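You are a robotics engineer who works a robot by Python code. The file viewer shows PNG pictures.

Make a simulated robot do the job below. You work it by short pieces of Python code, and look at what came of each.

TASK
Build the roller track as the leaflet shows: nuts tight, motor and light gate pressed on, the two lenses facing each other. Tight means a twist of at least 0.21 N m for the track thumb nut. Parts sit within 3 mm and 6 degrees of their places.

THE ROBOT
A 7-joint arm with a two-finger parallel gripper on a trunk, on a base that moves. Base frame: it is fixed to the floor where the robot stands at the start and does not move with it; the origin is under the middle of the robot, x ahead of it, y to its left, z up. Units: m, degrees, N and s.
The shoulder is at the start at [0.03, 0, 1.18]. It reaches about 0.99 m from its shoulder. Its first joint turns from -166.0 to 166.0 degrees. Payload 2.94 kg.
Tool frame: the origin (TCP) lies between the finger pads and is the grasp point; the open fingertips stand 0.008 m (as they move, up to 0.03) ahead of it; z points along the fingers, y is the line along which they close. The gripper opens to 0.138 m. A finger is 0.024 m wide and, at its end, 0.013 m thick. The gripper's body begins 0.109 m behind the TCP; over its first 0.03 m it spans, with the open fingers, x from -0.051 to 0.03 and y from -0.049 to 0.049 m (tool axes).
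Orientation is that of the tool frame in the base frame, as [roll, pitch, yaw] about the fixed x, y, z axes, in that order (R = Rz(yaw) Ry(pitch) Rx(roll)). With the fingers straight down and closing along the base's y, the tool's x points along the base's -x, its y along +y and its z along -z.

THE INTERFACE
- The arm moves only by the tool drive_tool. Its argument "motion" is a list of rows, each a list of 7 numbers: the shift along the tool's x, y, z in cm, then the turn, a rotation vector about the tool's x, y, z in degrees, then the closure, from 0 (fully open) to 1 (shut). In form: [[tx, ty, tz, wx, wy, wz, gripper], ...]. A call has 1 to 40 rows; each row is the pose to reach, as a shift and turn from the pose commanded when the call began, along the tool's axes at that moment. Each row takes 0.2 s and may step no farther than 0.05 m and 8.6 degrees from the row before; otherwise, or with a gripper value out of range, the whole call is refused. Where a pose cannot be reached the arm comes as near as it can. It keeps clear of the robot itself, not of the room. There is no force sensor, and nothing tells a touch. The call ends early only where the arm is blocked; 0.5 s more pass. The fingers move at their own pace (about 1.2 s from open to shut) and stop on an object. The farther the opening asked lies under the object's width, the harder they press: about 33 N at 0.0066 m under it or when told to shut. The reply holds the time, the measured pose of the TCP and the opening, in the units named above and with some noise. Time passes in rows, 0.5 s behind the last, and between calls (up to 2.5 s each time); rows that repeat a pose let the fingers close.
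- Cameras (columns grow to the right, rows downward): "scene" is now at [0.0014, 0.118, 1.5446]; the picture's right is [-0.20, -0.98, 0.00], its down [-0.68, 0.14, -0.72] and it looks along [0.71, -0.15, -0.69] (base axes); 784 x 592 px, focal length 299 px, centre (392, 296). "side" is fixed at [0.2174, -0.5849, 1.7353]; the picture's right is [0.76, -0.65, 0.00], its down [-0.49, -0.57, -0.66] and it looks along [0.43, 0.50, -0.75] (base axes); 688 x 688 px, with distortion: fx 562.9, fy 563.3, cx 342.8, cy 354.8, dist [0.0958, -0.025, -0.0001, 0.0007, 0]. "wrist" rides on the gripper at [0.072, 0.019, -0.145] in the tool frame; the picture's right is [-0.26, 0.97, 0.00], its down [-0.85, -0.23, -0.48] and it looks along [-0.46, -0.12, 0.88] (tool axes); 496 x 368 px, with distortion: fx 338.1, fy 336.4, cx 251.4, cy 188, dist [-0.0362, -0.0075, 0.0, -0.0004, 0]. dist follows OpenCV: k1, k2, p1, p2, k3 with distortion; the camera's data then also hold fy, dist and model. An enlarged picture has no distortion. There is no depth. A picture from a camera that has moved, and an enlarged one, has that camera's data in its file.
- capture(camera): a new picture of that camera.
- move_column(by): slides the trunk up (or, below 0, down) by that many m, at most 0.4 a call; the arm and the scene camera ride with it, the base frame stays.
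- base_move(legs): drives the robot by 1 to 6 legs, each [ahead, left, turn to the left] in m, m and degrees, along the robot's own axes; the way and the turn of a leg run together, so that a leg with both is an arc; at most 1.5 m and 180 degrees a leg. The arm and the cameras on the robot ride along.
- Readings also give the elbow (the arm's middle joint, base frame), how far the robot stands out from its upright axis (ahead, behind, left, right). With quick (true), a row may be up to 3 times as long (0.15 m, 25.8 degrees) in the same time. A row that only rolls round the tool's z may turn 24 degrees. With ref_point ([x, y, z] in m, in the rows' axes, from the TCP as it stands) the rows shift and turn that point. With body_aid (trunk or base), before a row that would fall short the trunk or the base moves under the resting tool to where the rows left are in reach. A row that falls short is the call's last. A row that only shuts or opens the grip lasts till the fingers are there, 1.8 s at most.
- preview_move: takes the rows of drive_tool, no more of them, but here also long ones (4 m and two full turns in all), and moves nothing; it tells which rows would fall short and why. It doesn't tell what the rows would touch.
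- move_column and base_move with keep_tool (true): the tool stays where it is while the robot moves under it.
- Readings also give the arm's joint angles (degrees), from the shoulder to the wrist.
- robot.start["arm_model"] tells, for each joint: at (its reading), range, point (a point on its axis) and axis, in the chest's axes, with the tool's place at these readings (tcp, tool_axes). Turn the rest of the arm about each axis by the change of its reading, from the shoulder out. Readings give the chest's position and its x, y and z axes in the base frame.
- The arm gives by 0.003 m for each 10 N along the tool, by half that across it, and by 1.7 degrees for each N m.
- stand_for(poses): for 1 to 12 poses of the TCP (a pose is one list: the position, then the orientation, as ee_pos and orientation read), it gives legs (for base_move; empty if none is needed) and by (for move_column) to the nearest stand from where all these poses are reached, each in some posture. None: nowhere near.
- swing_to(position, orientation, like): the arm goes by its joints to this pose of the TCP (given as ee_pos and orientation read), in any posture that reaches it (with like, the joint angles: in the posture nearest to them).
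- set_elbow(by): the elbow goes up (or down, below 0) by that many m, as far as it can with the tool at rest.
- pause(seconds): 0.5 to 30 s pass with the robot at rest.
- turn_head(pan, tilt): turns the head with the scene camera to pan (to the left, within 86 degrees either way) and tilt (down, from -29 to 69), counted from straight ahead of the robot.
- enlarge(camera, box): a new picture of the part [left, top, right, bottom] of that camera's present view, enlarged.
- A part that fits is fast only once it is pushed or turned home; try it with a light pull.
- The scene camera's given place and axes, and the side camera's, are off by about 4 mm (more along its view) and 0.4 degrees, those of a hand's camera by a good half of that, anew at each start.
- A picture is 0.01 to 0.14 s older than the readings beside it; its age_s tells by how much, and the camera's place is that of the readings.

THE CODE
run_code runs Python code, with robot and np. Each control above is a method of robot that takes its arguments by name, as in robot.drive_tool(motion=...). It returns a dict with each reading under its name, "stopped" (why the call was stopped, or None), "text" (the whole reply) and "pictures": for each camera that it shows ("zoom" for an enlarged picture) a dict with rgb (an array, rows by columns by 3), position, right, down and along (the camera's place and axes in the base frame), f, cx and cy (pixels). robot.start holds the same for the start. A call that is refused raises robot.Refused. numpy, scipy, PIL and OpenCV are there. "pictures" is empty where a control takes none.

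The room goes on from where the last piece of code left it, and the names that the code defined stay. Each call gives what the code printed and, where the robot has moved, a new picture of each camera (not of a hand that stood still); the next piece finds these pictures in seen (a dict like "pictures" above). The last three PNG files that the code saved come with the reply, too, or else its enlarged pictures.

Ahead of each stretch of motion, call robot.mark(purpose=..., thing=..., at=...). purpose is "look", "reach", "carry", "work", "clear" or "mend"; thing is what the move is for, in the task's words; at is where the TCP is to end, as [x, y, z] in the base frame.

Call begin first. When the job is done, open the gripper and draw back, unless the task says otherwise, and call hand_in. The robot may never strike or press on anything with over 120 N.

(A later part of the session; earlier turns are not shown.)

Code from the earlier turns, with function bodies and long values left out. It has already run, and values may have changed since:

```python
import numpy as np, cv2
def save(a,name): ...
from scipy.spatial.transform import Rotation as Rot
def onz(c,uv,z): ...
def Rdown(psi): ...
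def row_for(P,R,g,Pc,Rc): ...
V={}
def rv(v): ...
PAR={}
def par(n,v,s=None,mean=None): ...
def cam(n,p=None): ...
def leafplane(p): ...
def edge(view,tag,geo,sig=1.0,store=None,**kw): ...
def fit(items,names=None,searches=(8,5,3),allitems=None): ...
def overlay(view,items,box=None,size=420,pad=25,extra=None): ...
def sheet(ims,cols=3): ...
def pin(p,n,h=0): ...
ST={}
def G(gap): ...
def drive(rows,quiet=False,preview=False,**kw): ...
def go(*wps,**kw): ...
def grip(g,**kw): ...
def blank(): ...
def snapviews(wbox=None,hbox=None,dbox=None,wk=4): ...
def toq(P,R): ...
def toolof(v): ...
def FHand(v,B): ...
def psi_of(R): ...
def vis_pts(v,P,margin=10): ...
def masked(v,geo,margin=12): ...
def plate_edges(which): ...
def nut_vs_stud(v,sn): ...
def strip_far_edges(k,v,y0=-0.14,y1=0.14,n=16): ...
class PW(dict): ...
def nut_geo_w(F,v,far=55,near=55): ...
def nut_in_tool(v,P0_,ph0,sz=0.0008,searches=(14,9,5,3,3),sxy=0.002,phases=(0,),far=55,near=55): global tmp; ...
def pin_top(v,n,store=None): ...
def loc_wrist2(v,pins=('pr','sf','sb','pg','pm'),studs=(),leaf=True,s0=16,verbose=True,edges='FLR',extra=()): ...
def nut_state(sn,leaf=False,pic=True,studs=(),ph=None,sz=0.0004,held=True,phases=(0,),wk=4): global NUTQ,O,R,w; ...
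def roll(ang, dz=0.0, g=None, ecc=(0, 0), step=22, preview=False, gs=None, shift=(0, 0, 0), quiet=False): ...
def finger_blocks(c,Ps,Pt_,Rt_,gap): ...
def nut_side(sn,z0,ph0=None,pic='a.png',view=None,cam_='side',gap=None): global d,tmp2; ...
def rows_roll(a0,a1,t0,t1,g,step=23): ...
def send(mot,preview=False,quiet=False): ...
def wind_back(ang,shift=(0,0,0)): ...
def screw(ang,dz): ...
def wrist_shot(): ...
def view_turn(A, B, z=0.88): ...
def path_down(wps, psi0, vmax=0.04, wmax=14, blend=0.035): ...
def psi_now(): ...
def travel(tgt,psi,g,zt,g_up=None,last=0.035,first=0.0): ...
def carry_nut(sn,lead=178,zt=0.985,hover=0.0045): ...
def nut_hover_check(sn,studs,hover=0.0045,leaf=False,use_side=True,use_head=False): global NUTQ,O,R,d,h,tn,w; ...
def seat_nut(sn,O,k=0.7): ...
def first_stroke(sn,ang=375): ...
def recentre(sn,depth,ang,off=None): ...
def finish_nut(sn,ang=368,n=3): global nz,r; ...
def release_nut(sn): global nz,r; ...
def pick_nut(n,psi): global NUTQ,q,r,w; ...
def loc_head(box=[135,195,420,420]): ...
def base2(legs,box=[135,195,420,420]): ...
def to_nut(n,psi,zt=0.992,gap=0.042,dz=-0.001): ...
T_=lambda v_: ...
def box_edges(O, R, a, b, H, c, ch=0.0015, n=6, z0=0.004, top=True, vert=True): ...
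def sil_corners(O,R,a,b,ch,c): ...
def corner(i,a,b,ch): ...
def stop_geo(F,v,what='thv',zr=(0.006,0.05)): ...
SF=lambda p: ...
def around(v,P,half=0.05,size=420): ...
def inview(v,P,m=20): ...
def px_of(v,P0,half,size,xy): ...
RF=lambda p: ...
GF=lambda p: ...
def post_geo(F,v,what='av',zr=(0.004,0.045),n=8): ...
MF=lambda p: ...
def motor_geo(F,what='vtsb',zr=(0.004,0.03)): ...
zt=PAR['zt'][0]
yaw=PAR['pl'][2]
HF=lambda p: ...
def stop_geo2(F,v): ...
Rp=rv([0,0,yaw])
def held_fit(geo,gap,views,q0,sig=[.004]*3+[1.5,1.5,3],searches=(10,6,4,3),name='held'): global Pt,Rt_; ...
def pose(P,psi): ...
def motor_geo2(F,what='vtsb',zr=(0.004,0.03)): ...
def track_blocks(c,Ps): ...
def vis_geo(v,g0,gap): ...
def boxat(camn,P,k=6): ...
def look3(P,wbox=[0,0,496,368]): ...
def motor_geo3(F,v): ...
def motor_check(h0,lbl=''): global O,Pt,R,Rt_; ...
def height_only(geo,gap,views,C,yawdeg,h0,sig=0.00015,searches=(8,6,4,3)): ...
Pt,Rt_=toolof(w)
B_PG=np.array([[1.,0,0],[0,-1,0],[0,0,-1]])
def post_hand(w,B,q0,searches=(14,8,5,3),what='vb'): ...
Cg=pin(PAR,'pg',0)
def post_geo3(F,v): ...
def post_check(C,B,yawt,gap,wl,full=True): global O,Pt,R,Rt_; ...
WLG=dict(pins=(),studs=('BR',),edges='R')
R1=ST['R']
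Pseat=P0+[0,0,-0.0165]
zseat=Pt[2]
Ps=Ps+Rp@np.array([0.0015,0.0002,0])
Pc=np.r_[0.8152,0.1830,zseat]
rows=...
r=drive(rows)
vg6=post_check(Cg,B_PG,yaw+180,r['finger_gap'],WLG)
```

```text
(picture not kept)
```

```python
Pu=Pc+Rp@np.array([0.0006,0.0003,0])
r=drive([(Pc+[0,0,-0.010],R1,1.0),(Pc+[0,0,-0.006],R1,1.0)]+[(Pu+[0,0,z],R1,1.0) for z in (-0.003,-0.0005,0.0008,0.0018)])
vg7=post_check(Cg,B_PG,yaw+180,r['finger_gap'],WLG)
height_only(post_geo3,0.0239,list(vg7[1:]),Cg,yaw+180,0.0); print('pulled: tool z',Pt[2],'give',Pt[2]-ST['P'][2]); blank()
```

```text
t 387.8 P [0.8144 0.1829 0.9404] dP mm [-1.4 -0.4 -1.8] dR [ 0.1   0.01 -0.13] gap 0.0239 q [-29.8, 58.9, -7.2, 57.9, 7.0, 63.4, 24.7] chestz 1.1815
w120 17 0 [ 0.0008 -0.0008 -0.0003  0.0032 -0.0424  0.0966] [0.0002 0.0002 0.0001]
w120 leaf 34 med|r| 0.10; w120 BRt 10 med|r| 0.26; w120 cB 21 med|r| 1.85; 
tool [0.815  0.1837 0.9403] cmd [0.8158 0.1833 0.9422] hand [ 0.0005 -0.0008  0.0701  0.2229  0.6169 -0.4339] 
by wrist [ 0.01 -0.26 -0.88] rot [-0.1024  0.518   0.193 ]
w120 h 28 med|r| 0.36; h120 h 23 med|r| 0.76; d120 h 12 med|r| 0.35; 
bottom off (u,v,h) mm [-0.16 -0.07  0.55] rot [-0.1364  0.0379  0.2511]
h120 h 24 med|r| 0.59; d120 h 12 med|r| 0.41; 
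height-only: off [0.09 0.22 0.13] rot [   0.17   -0.07 -175.74]
pulled: tool z 0.9403317901947933 give -0.0018250761472546895
at 388 s; pictures: scene, wrist, side, a.png, z.png
```

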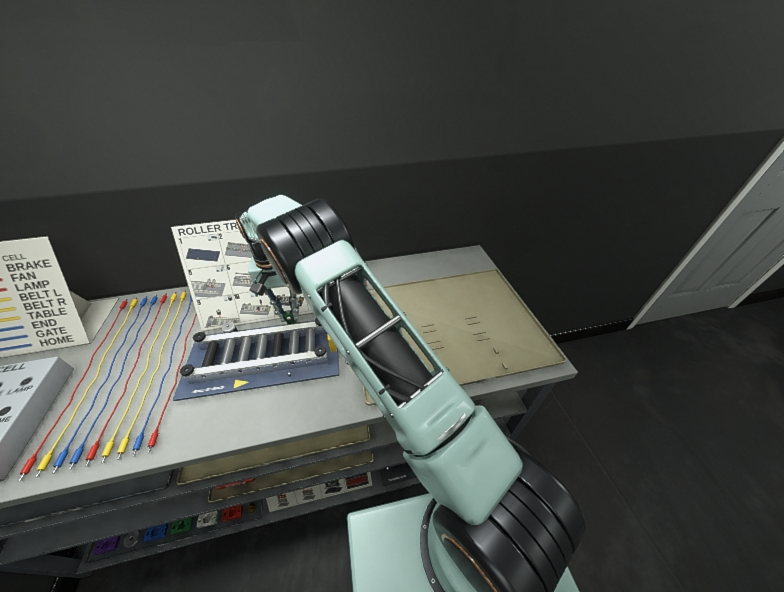

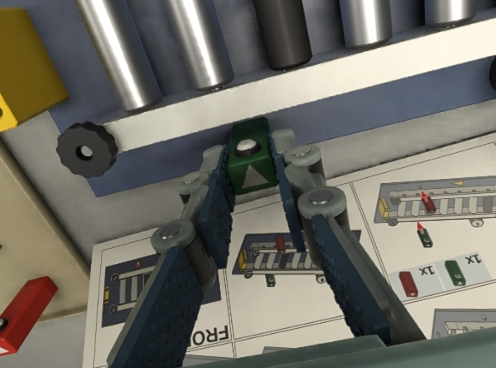

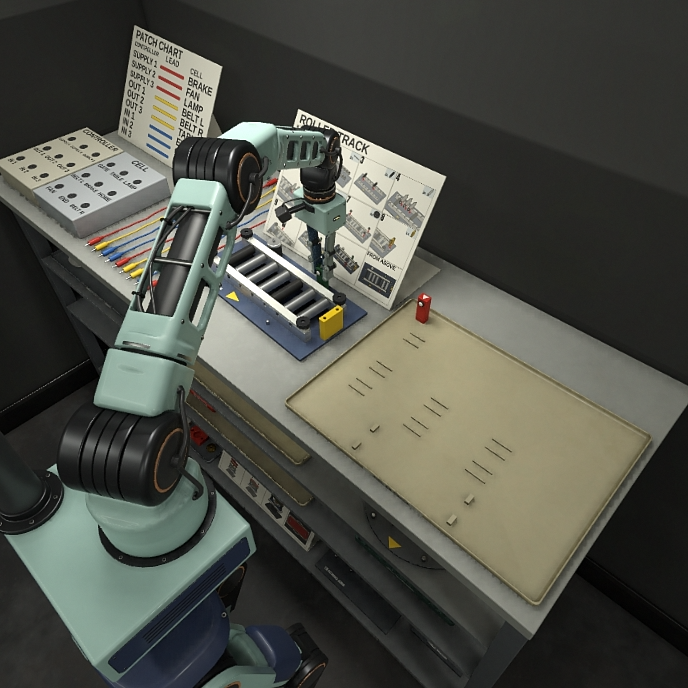

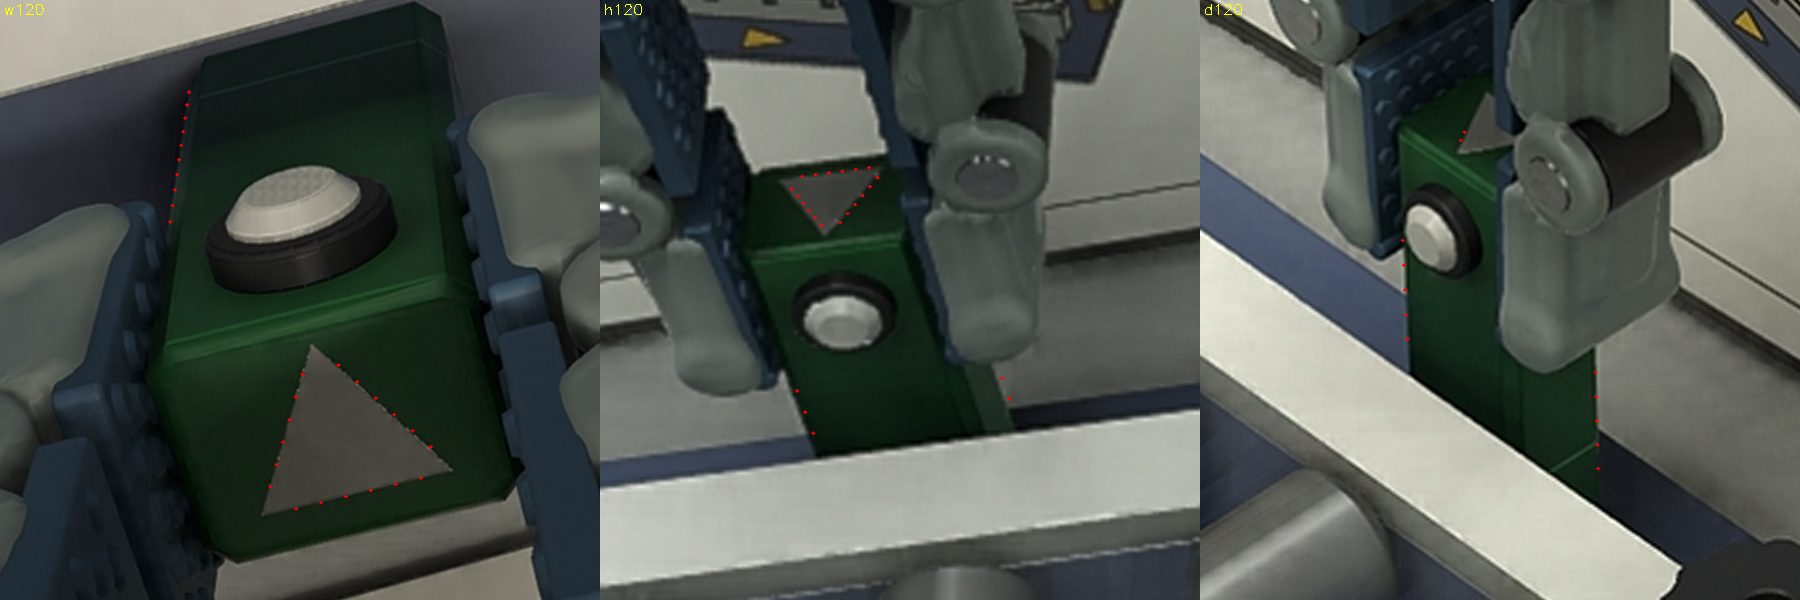

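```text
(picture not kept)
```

```python
print(ST['P'],psi_of(ST['R']),ST['g'],ST['last']['clock'],ST['last']['finger_gap'])
lp=leafplane(PAR); print(lp)
# leaflet's right edge from stored views
c=cam('d94')
print('corner',onz(c,(1113-785,246),0.8615))
tr=np.r_[PAR['red'][:2],zt+0.040+0.0275]; print(tr,PAR['red'])
print(robot.preview_move(motion=[[round(float(x),4) for x in row_for(P,R,0.68,ST['P'],ST['R'])] for P,R in [(np.r_[ST['P'][:2],0.99],ST['R']),(np.r_[tr[:2],0.99],Rdown(6.34)),(tr,Rdown(6.34)),(np.r_[tr[:2],1.012],Rdown(20))]])['text'][:500])
```

```text
[0.8158 0.1833 0.9422] 3.5256063228315213 1.0 387.8 0.0239
(array([0.9346, 0.2474, 0.9938]), array([ 0.8609,  0.0962, -0.4996]))
corner [0.887  0.037  0.8615]
[ 0.9187 -0.0301  0.9329] [   0.9187   -0.0301 -173.6582]
every row is in reach
at 388 s; pictures: scene, wrist, side
```

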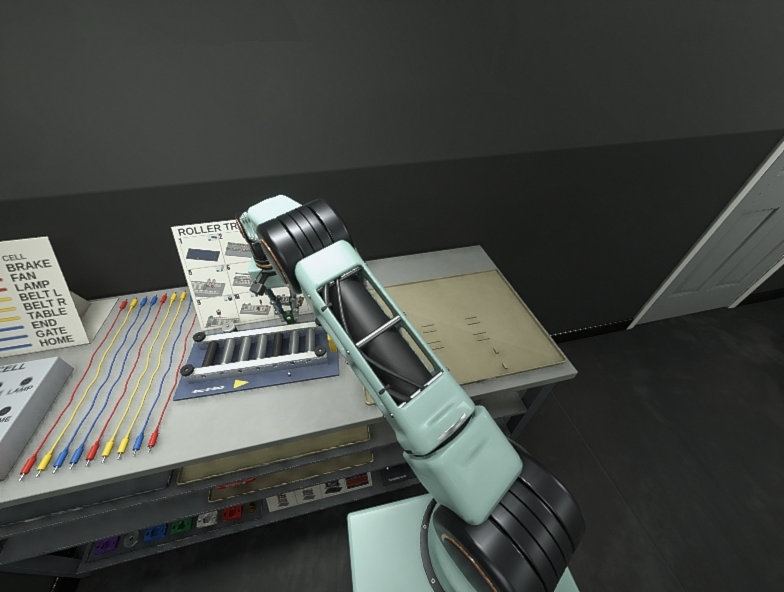

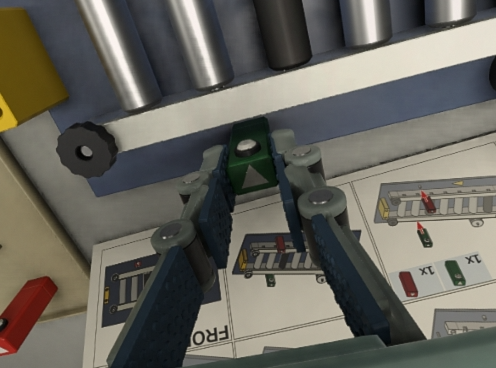

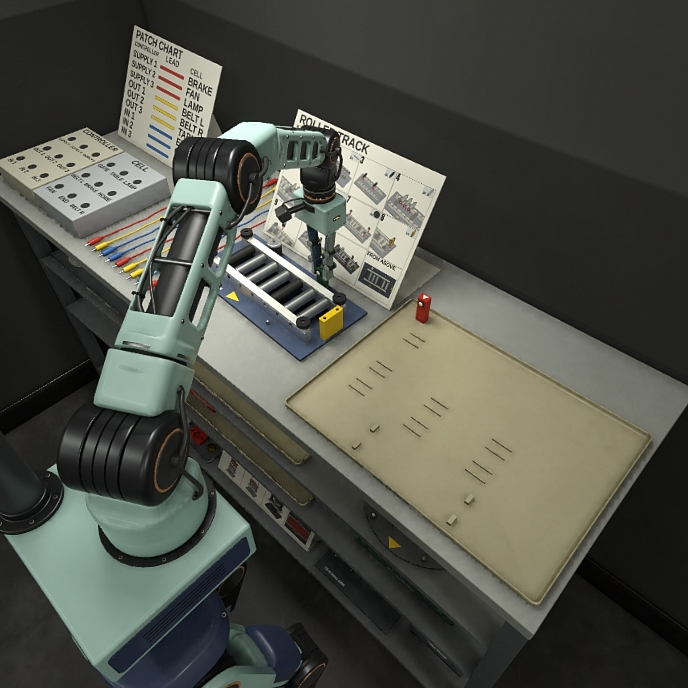

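```python
robot.mark(purpose='clear',thing='green light gate post',at=[round(float(x),4) for x in ST['P']+[0,0,0.05]])
r=grip(G(0.044))
robot.mark(purpose='reach',thing='red light gate post',at=[round(float(x),4) for x in tr])
p0=psi_now(); psr=PAR['red'][2]+180; g_=ST['g']
tgt=tr+[-0.0004,0.0,0]
mot=path_down([(ST['P']+[0,0,0.032],p0,g_),(np.r_[ST['P'][:2],0.995],p0,g_),([0.862,-0.008,0.995],p0+2,g_),(np.r_[tgt[:2],0.992],psr,g_),(tgt+[0,0,0.035],psr,g_),(tgt,psr,g_)],p0,vmax=0.035,wmax=8.3); print(len(mot))
r=send(mot)
w,h,d=snapviews([170,90,330,240],None,None)
I_=post_hand(w,B_PG,[0.0003,-0.0005,0.0675,0,0,0])
save(overlay(w,I_,size=600,pad=60),'a.png')
```

```text
t 388.6 P [0.8141 0.1826 0.9435] dP mm [-1.7 -0.7  1.3] dR [ 0.18  0.41 -0.13] gap 0.0441 q [-29.5, 58.9, -7.1, 57.4, 7.1, 64.4, 24.6] chestz 1.1808
13
t 391.7 P [ 0.9165 -0.03    0.9332] dP mm [-1.8  0.1  0.3] dR [ 0.07  0.31 -0.24] gap 0.0441 q [-8.9, 63.5, -7.4, 50.1, 7.3, 67.1, 1.8]
hand [-0.0033 -0.0006  0.0664  0.2096 -0.5248 -0.3609] +- [0.0003 0.0001 0.0008 0.1831 0.2086 0.5452]
w121 a 18 med|r| 0.00; w121 v 21 med|r| 0.15;
at 392 s; pictures: scene, wrist, side, a.png
```

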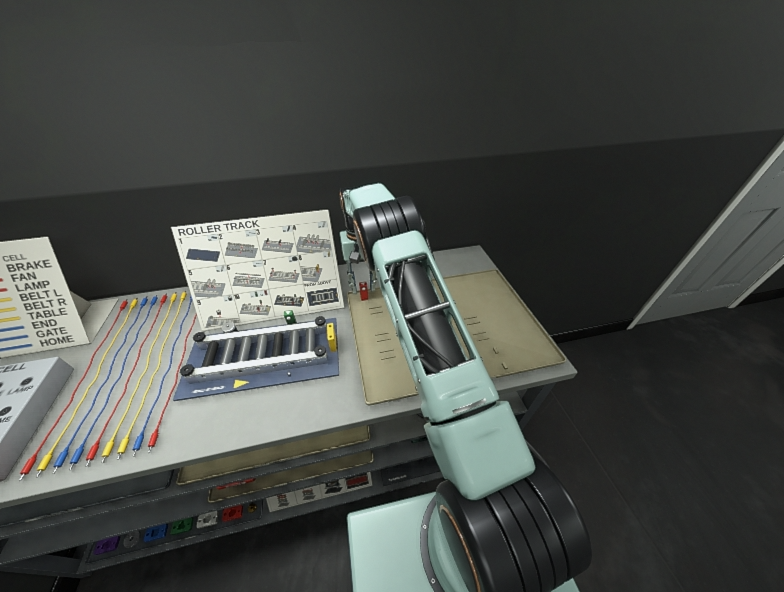

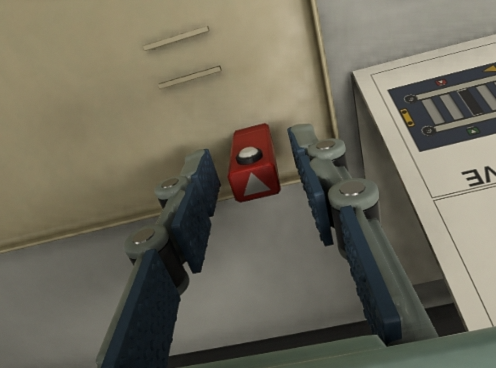

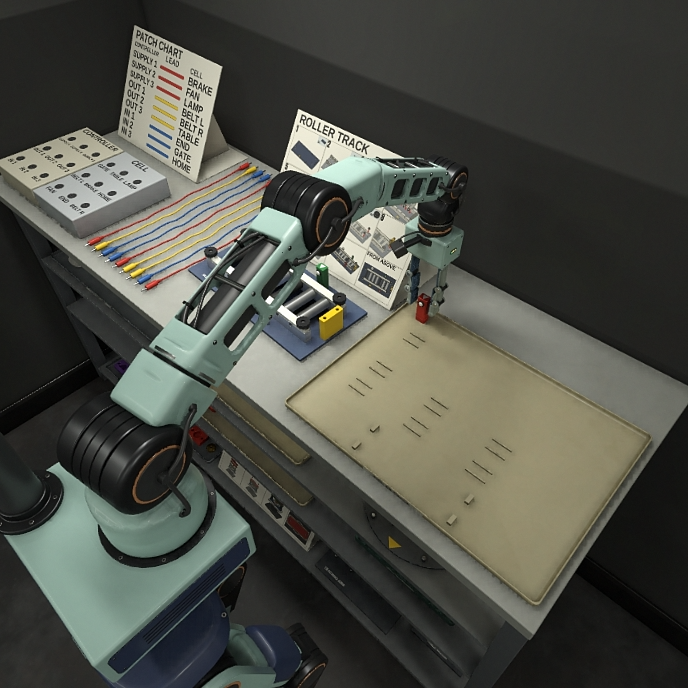

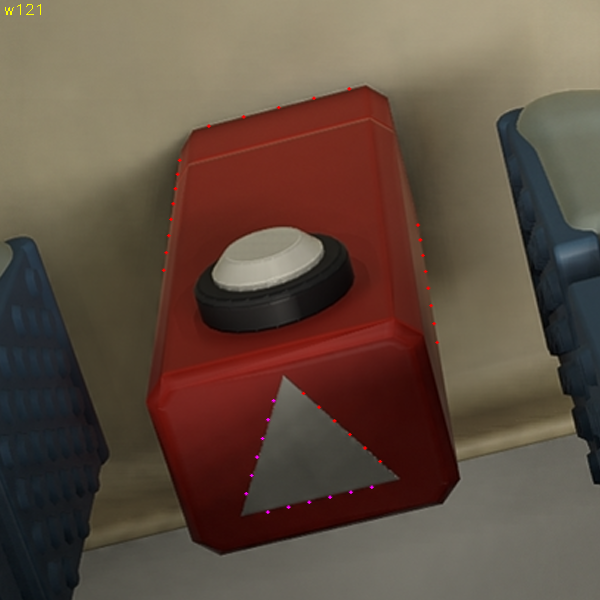

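```python
I_=post_hand(w,B_PG,[-0.003,-0.0006,0.0675,0,0.3,0],searches=(14,10,6,4))
dx=PAR['hand'][0]-0.0003
P1=ST['P']+ST['R']@np.array([0.8*dx,0,0])
r=drive([(P1,ST['R'],G(0.038)),(P1,ST['R'],G(0.032))],quiet=True); r=grip(1.0)
w,h,d=snapviews([170,90,330,240],None,None)
I_=post_hand(w,B_PG,[0.0,-0.0006,0.0678,0,0.3,0],searches=(14,10,6,4)); hp=PAR['hand'].copy()
a=overlay(w,I_,size=500,pad=60)
hN=loc_head([135,195,420,420]); _,_,dN=snapviews(None,None,[240,200,354,314])
Pt,Rt_=toolof(w)
IH=held_fit(post_geo3,0.024,[hN,dN],toq(Cg,rv([0,0,yaw+180])),sig=[.002,.002,.003]+[1.,1.,3],searches=(8,6,4,3))
O,R=HF(PAR); print('green off (u,v,h) mm',np.round(Rp.T@(O-Cg)*1000,2),'rot',Rot.from_matrix(R@rv([0,0,-yaw-180])).as_rotvec(degrees=True))
save(sheet([a]+[overlay(v,IH,size=500,pad=40) for v in [hN,dN]],3),'a.png')
```

```text
hand [-0.0036 -0.0007  0.0674  0.2514 -0.375  -0.6402] +- [0.0002 0.0001 0.0006 0.0782 0.1394 0.426 ]
w121 a 18 med|r| 0.50; w121 v 21 med|r| 0.40; 
t 393.1 P [ 0.9172 -0.0289  0.9336] dP mm [-4.2  0.8  0.7] dR [0.16 0.32 0.26] gap 0.0237 q [-8.8, 64.2, -7.3, 48.6, 7.2, 67.8, 1.5] chestz 1.1808
hand [-0.0013 -0.0015  0.0699  0.9091 -0.0769  0.1027] +- [0.0002 0.0001 0.0006 0.087  0.142  0.4176]
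w122 a 18 med|r| 0.16; w122 v 21 med|r| 0.31; 
h123 90 7 [-0.0003 -0.     -0.0001  0.0017 -0.0061 -0.0083] [0.0004 0.0005 0.0003 0.0291 0.0274 0.0157]
h123 h 32 med|r| 0.05; d124 h 33 med|r| 0.08; 
green off (u,v,h) mm [ 0.02 -0.04  0.06] rot [-0.0787  0.0773 -0.0529]
at 393 s; pictures: scene, wrist, side, a.png
```

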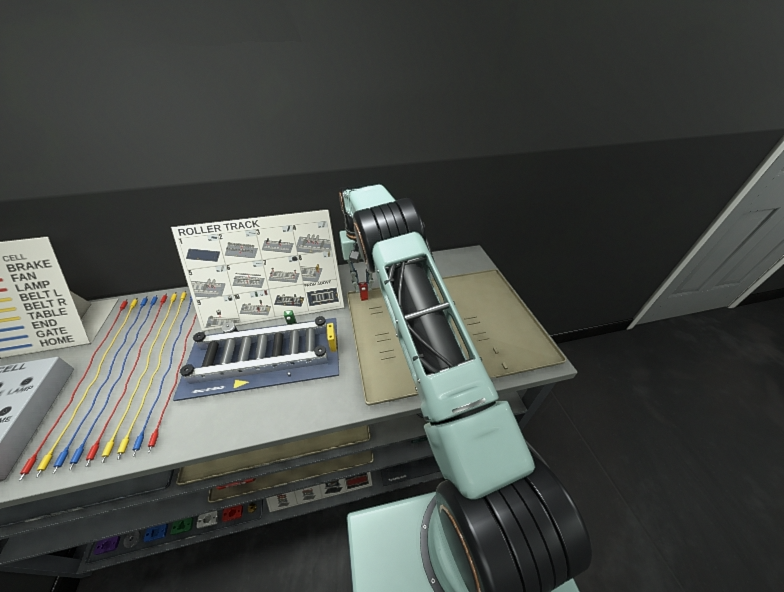

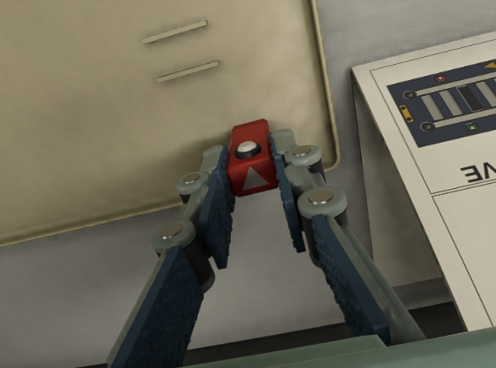

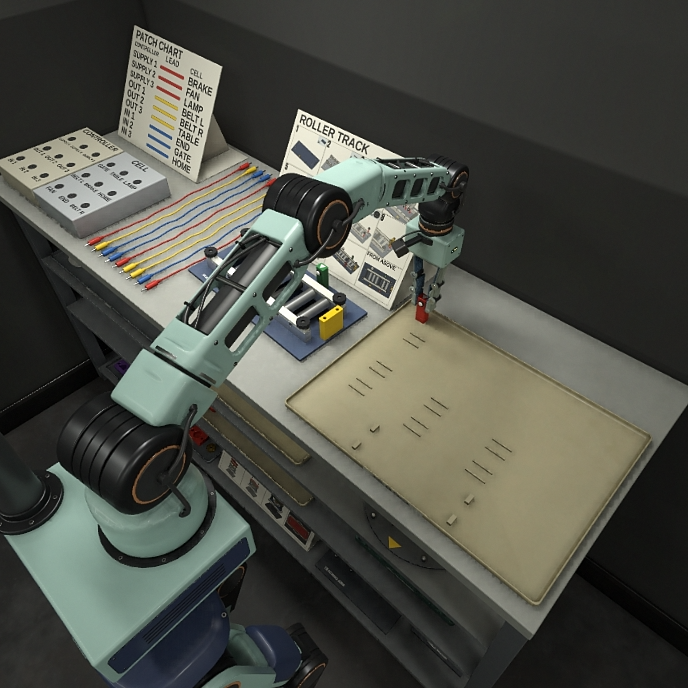

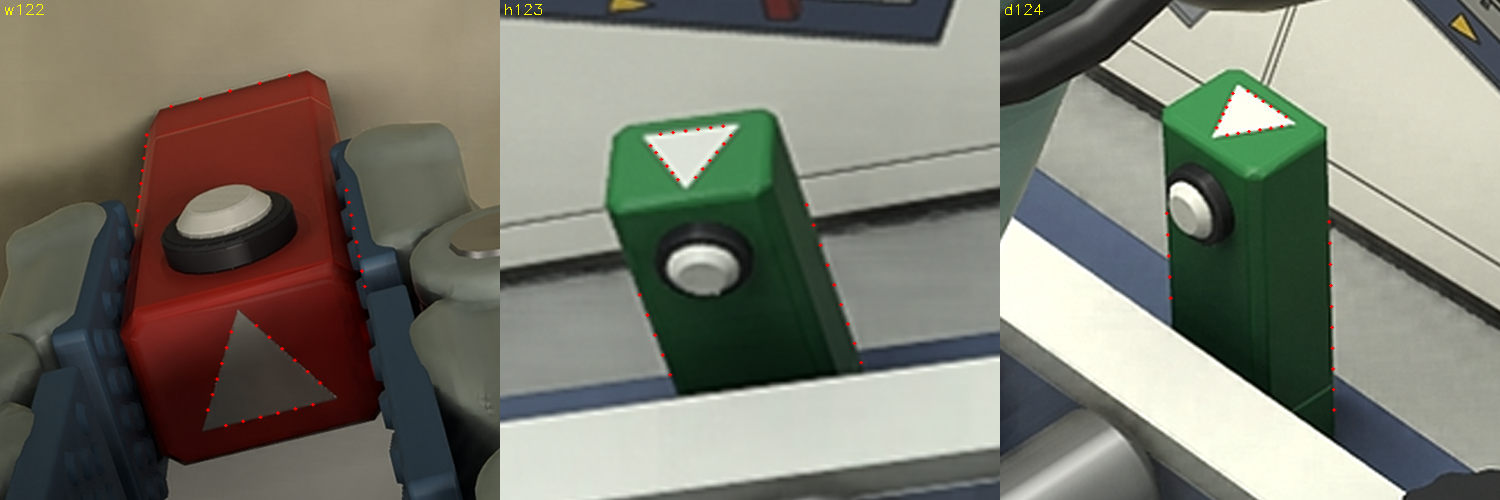

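```python
Cr=pin(PAR,'pr',0); R1=Rdown(yaw+180); off=np.array([-0.0012,-0.0007,0.0688])
robot.mark(purpose='carry',thing='red light gate post',at=[round(float(x),4) for x in Cr-R1@off])
tgt=Cr+[0,0,0.017]-R1@off+[-0.0004,0.0,0]
r=travel(tgt,yaw+180,1.0,1.014,last=0.035,first=0.02)
hp=np.r_[off,0,0,0]; DONE={'sf','sb','pm','pg','pr'}
w,h,d=snapviews([0,0,496,368],None,None)
save(cv2.resize(V[w]['rgb'],None,fx=0.6,fy=0.6,interpolation=cv2.INTER_AREA),'a.png')
```

```text
psi 6.3 -> 183.5, rows 25
t 398.5 P [0.6498 0.1732 0.9585] dP mm [-4.1  0.4  1.6] dR [-0.03  0.5  -0.13] gap 0.0237 q [-13.2, 40.0, 29.5, 97.7, -24.3, 49.2, -125.0]
at 398 s; pictures: scene, wrist, side, a.png
```

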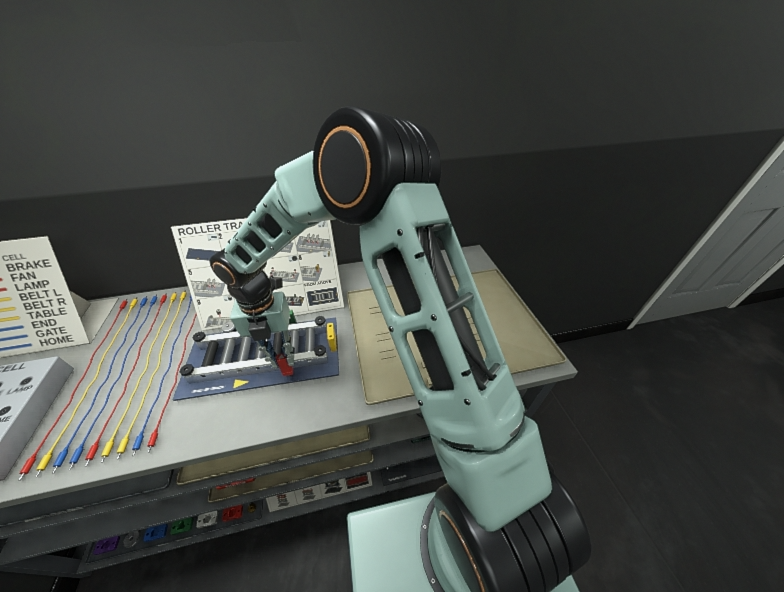

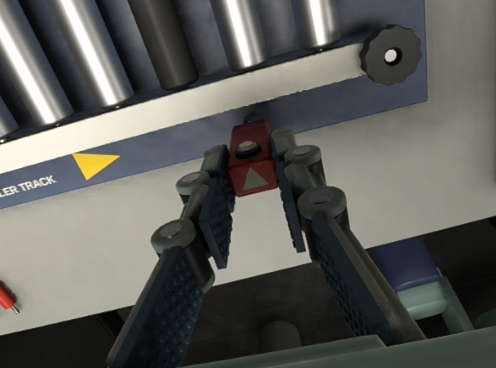

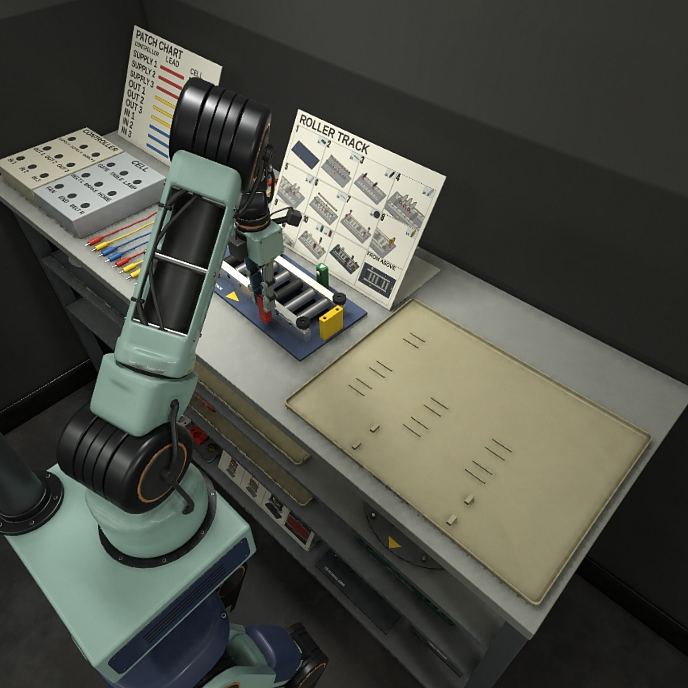

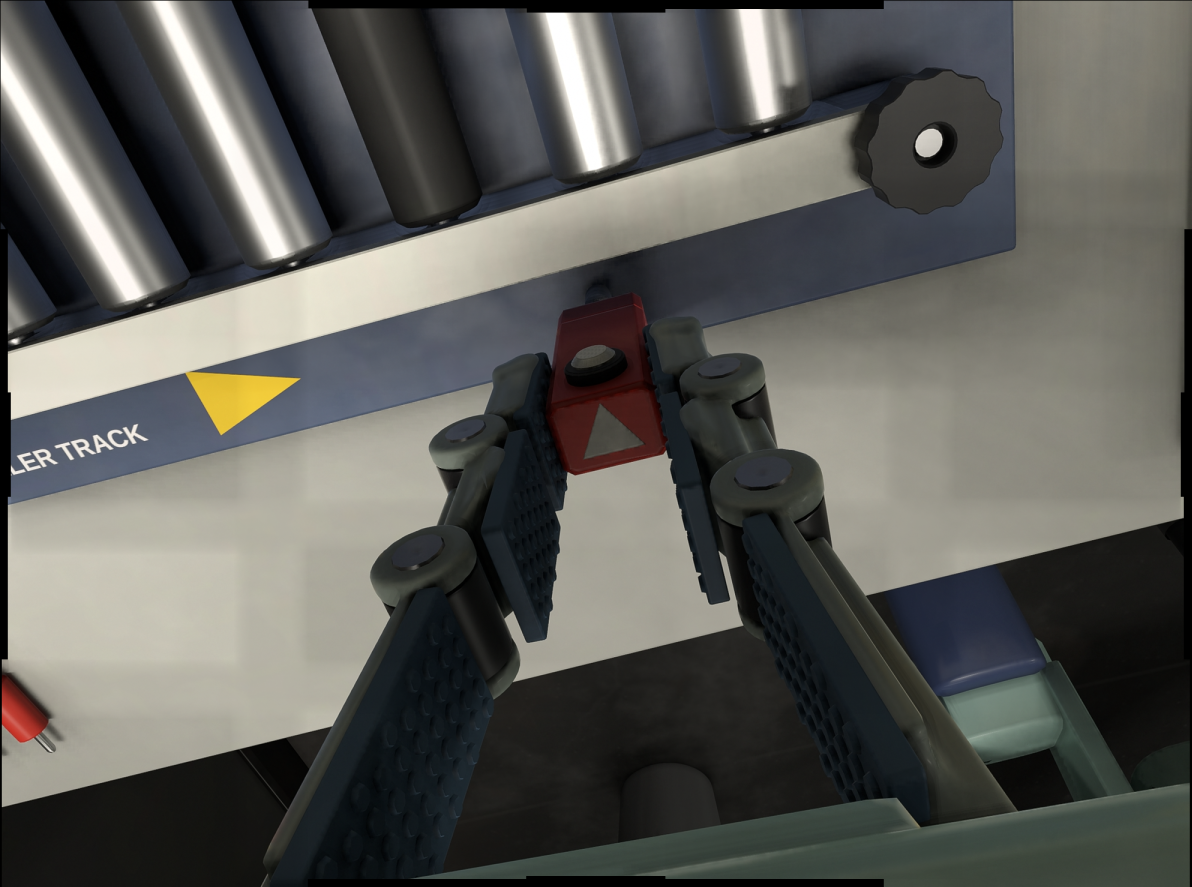

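```python
WLR=dict(pins=(),studs=('FR',),edges='FR',leaf=False,s0=24)
def post_check2(C,B,yawt,gap,wl):
    global Pt,Rt_,O,R
    h=loc_head([135,195,420,420])
    w,_,d=snapviews([0,0,496,368],None,boxat('side',C+[0,0,0.04]))
    loc_wrist2(w,**wl); Pt,Rt_=toolof(w)
    par('hand',hp,[.002,.002,.0015,1,1,2]); F_=FHand(w,B); I_=[]
    edge(w,'m',vis_geo(w,post_geo3(F_,w),gap),store=I_); fit(I_,['hand'],(10,6,4,3))
    O,R=F_(PAR); print('tool',Pt,'cmd',ST['P'],'hand',PAR['hand'],'\nby wrist',np.round(Rp.T@(O-C)*1000,2),'rot',Rot.from_matrix(R@rv([0,0,-yawt])).as_rotvec(degrees=True))
    IH=held_fit(post_geo3,gap,[w,h,d],toq(O,R),sig=[.002,.002,.003]+[1.,1.,2],searches=(8,6,4,3))
    O,R=HF(PAR); print('bottom off (u,v,h) mm',np.round(Rp.T@(O-C)*1000,2),'rot',Rot.from_matrix(R@rv([0,0,-yawt])).as_rotvec(degrees=True))
    ims=[overlay(v,IH,size=600,pad=50) for v in [w,h,d] if any(i['view']==v for i in IH)]
    save(sheet(ims,3),'a.png'); return w,h,d
vr0=post_check2(Cr,B_PG,yaw,0.0237,WLR)
```

```text
h126 45 7 [-0.0003  0.     -0.0001  0.0022 -0.0146 -0.0172] [0.0004 0.0005 0.0003 0.0298 0.0289 0.0172]
w127 0 4 [-0.0001  0.0006 -0.0015 -0.0356 -0.0432  0.1478] [0.0003 0.0003 0.0001]
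w127 plate 8 med|r| 0.25; w127 FRt 10 med|r| 0.29; w127 cF 25 med|r| 1.09; w127 peF 18 med|r| 0.14; w127 peR 5 med|r| 2.22; 
tool [0.6506 0.1712 0.9582] cmd [0.6539 0.1728 0.9569] hand [-0.0017 -0.0015  0.0709  0.7575  0.024   0.0347] 
by wrist [-5.09 -0.6  16.26] rot [ 0.6809  0.6821 -0.2354]
w127 h 32 med|r| 0.34; h126 h 39 med|r| 0.41; d127 h 28 med|r| 0.30; 
bottom off (u,v,h) mm [-4.03 -1.22 19.25] rot [0.3852 0.9563 0.0198]
at 398 s; pictures: a.png
```

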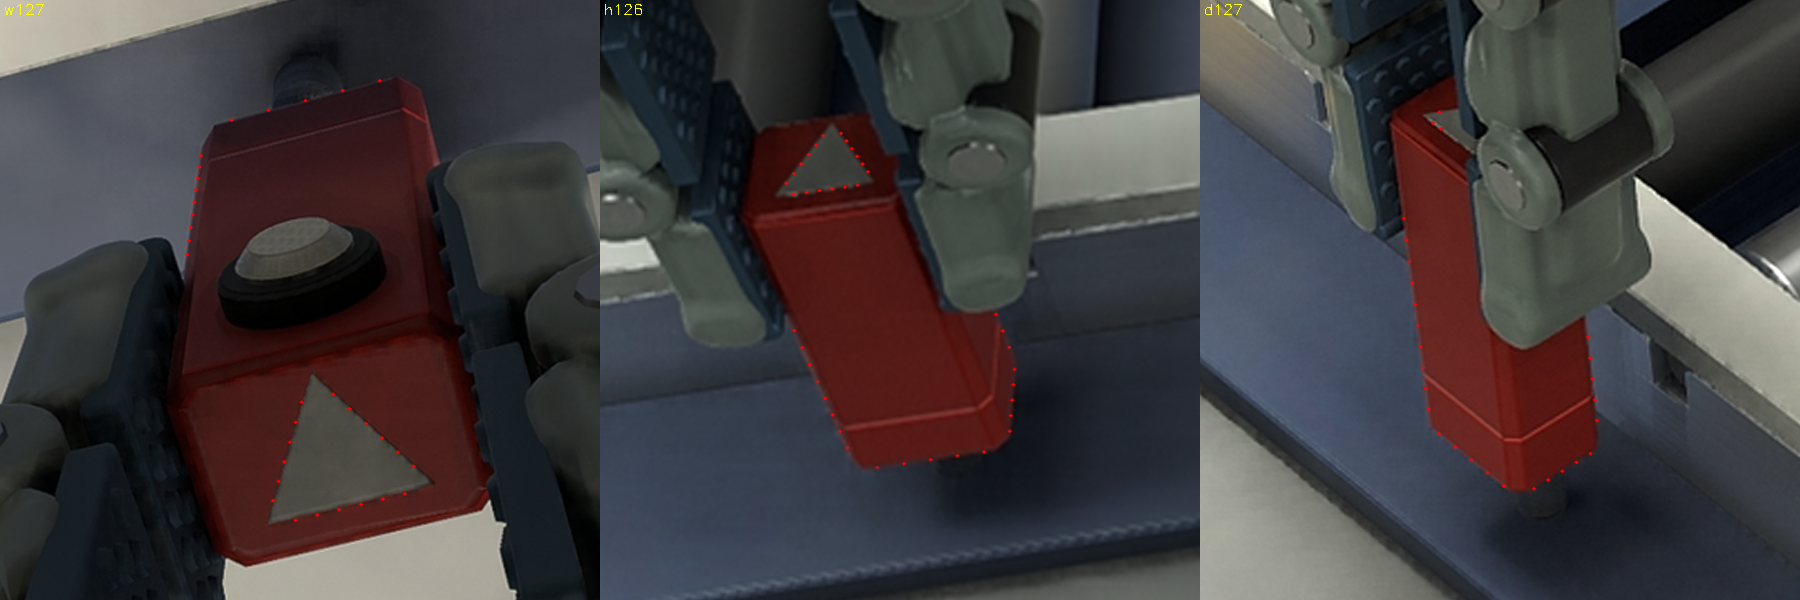

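```python
Dr=rv([-0.25,-0.6,0]); R1=Dr@ST['R']
Ot=O+0.8*(Cr-O)*[1,1,0]; Ot[2]=Cr[2]+0.0145
P1=Ot+Dr@(ST['P']-O)
r=go((P1,R1,1.0),vmax=0.004,nmin=2)
vr1=post_check2(Cr,B_PG,yaw,0.0237,WLR)
```

```text
t 399.3 P [0.6539 0.1744 0.9534] dP mm [-2.5  0.2  1.2] dR [ 0.15  0.59 -0.23] gap 0.0237 q [-13.8, 40.7, 29.0, 97.2, -25.0, 48.8, -124.5] chestz 1.1799
h128 45 7 [-0.0003  0.     -0.0002  0.0051 -0.0118 -0.0088] [0.0004 0.0005 0.0003 0.0298 0.0289 0.0171]
w129 0 4 [ 0.0001 -0.0004 -0.0007  0.0237  0.0473  0.0434] [0.0003 0.0003 0.0001]
w129 plate 8 med|r| 0.12; w129 FRt 10 med|r| 0.25; w129 cF 24 med|r| 1.27; w129 peF 17 med|r| 0.17; w129 peR 5 med|r| 0.87; 
tool [0.6539 0.1734 0.9541] cmd [0.6564 0.1742 0.9522] hand [-0.0015 -0.0014  0.0709  0.6922  0.1339 -0.25  ] 
by wrist [-0.62  1.13 12.09] rot [ 0.4837 -0.1554  0.0526]
w129 h 32 med|r| 0.80; h128 h 39 med|r| 0.22; d129 h 28 med|r| 0.20; 
bottom off (u,v,h) mm [ 0.35  0.5  14.96] rot [ 0.222   0.1941 -0.0187]
at 399 s; pictures: scene, wrist, side, a.png
```

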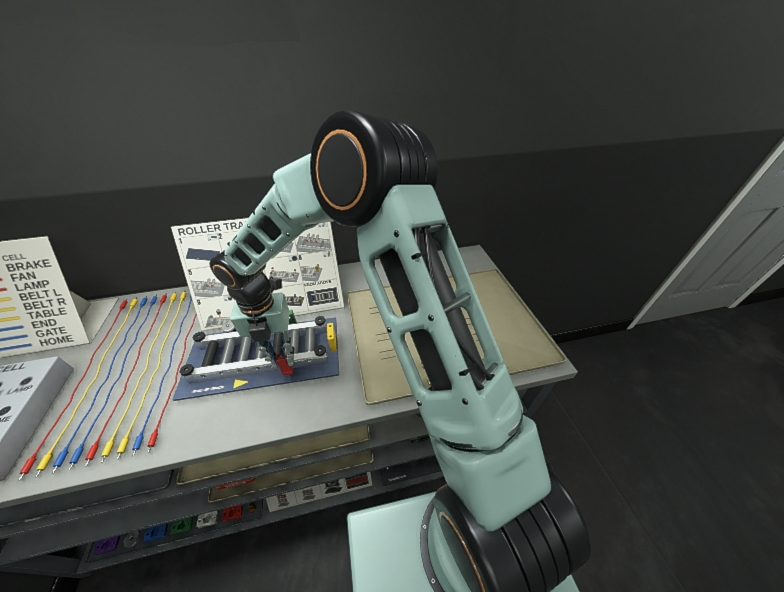

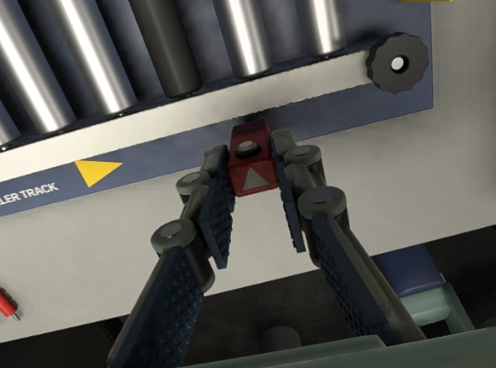

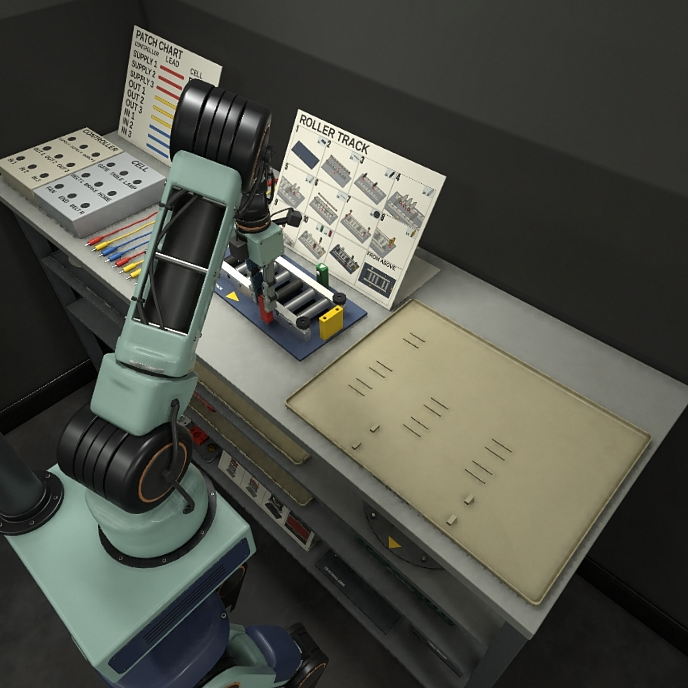

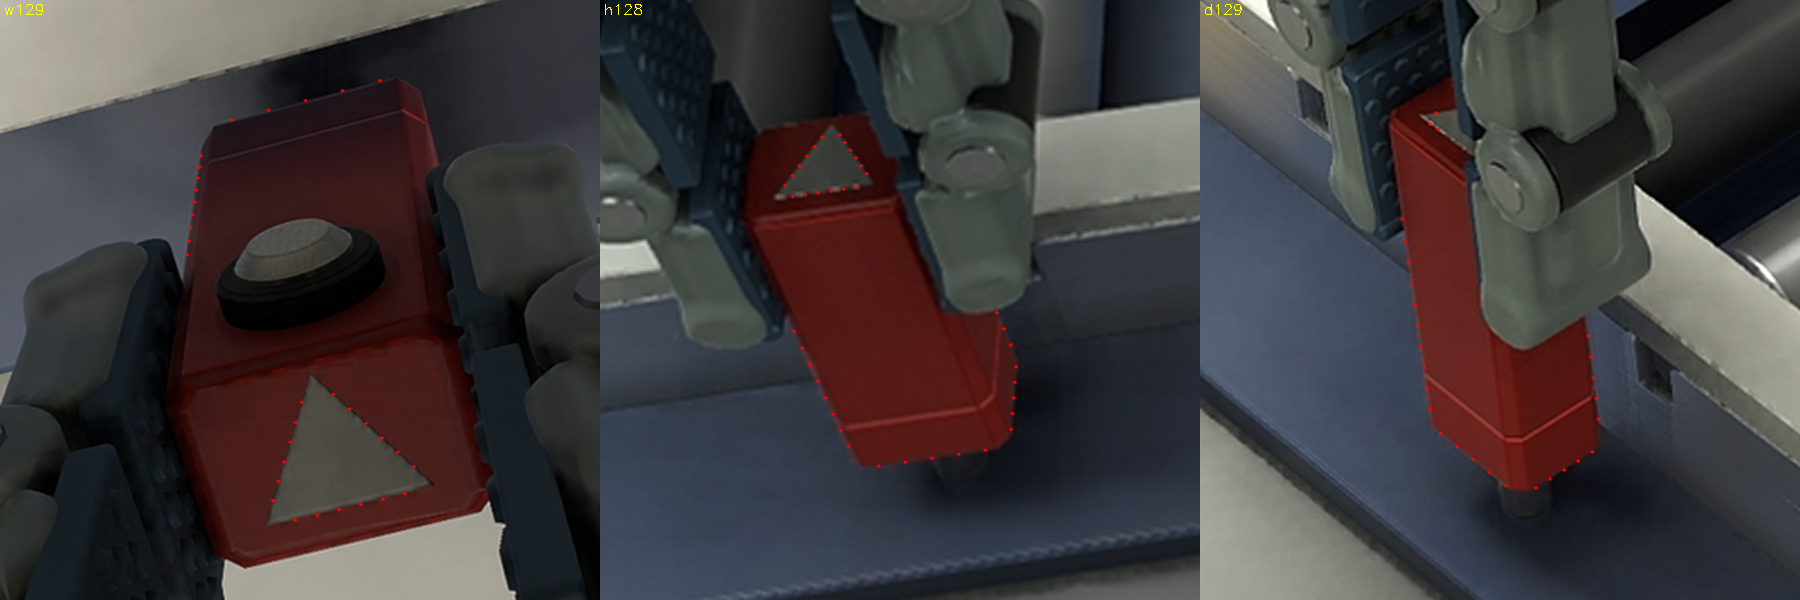

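```python
P0=ST['P']+Rp@np.array([-0.0003,-0.0004,0]); R1=ST['R']; Pseat=P0+[0,0,-0.015]
r=drive([(P0+[0,0,-z],R1,1.0) for z in (0.002,0.005,0.008,0.011,0.0135,0.015)])
vr2=post_check2(Cr,B_PG,yaw,0.0237,WLR); blank()
```

```text
t 400.6 P [0.6541 0.1741 0.939 ] dP mm [-2.   0.3  1.8] dR [ 0.15  0.59 -0.23] gap 0.0237 q [-14.1, 42.0, 28.4, 97.5, -25.8, 47.2, -124.0] chestz 1.1799
h130 45 7 [-0.0003  0.      0.      0.0001 -0.0119 -0.0071] [0.0004 0.0005 0.0003 0.0298 0.029  0.0172]
w131 0 6 [ 0.     -0.0005 -0.0009  0.0309  0.0008  0.1019] [0.0002 0.0002 0.0001]
w131 plate 12 med|r| 0.17; w131 FRt 10 med|r| 0.26; w131 cF 22 med|r| 1.52; w131 peF 16 med|r| 0.17; w131 peR 5 med|r| 0.83; 
tool [0.6541 0.173  0.9406] cmd [0.6561 0.1738 0.9372] hand [-0.0007 -0.001   0.0706  0.3673  0.7723 -0.3028] 
by wrist [ 0.36  0.25 -1.1 ] rot [ 0.1756 -0.7653  0.0847]
w131 h 27 med|r| 0.71; h130 h 39 med|r| 0.22; d131 h 28 med|r| 0.19; 
bottom off (u,v,h) mm [0.45 0.06 1.22] rot [0.2279 0.1805 0.112 ]
at 401 s; pictures: scene, wrist, side, a.png, z.png
```

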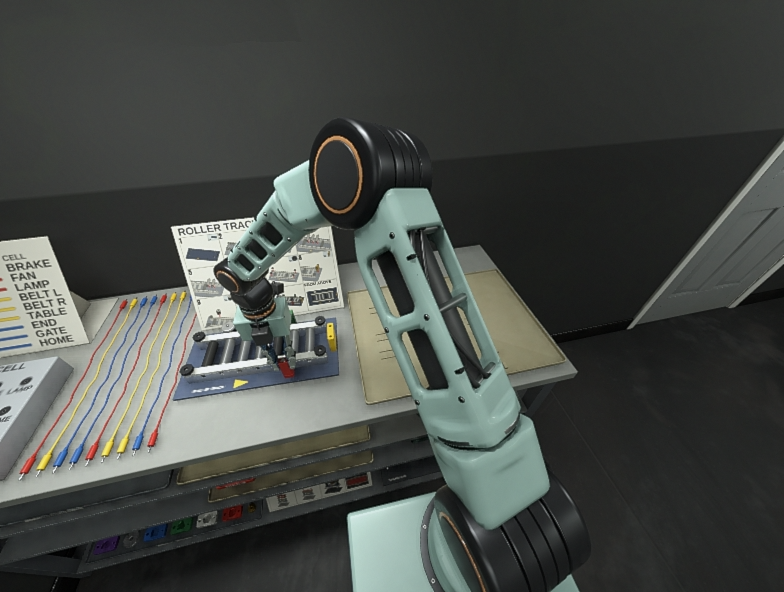

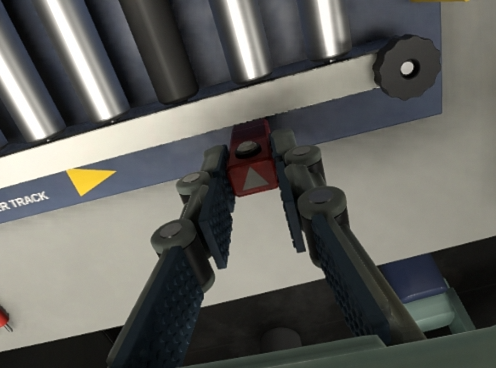

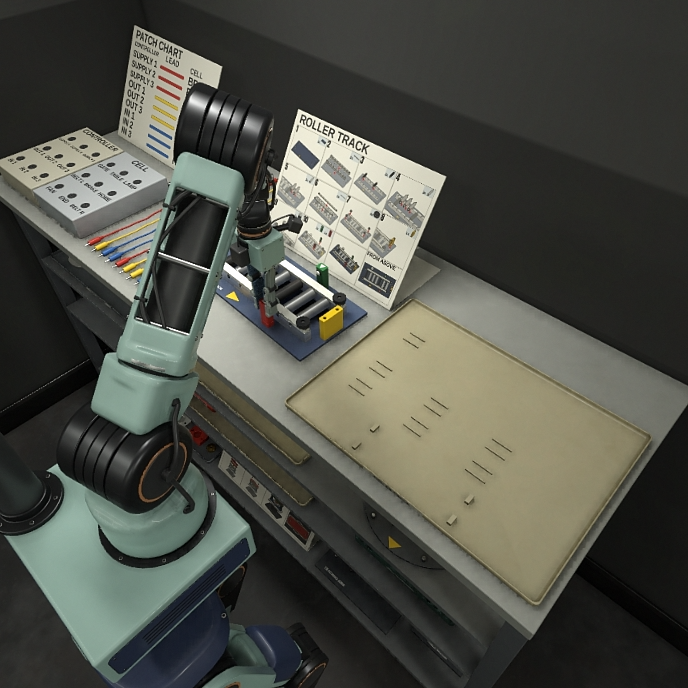

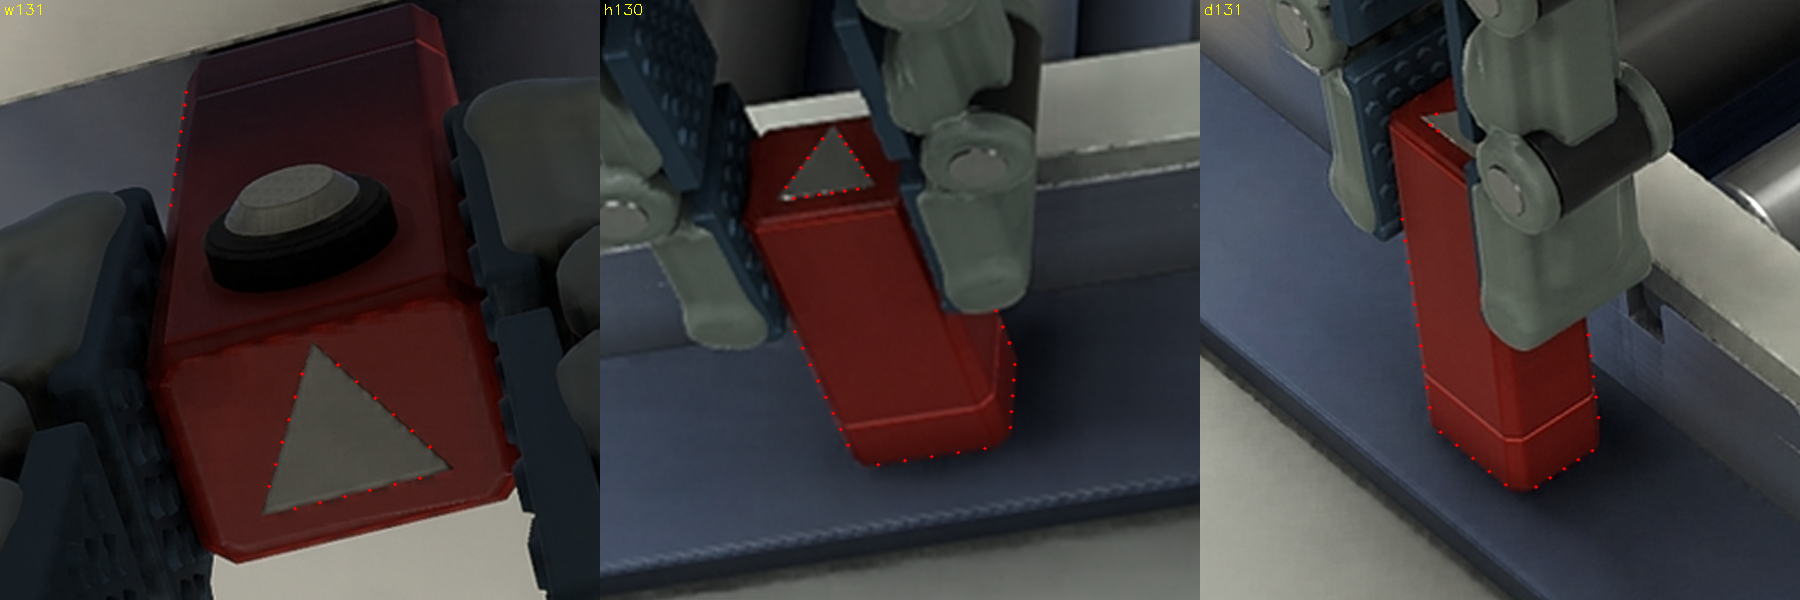

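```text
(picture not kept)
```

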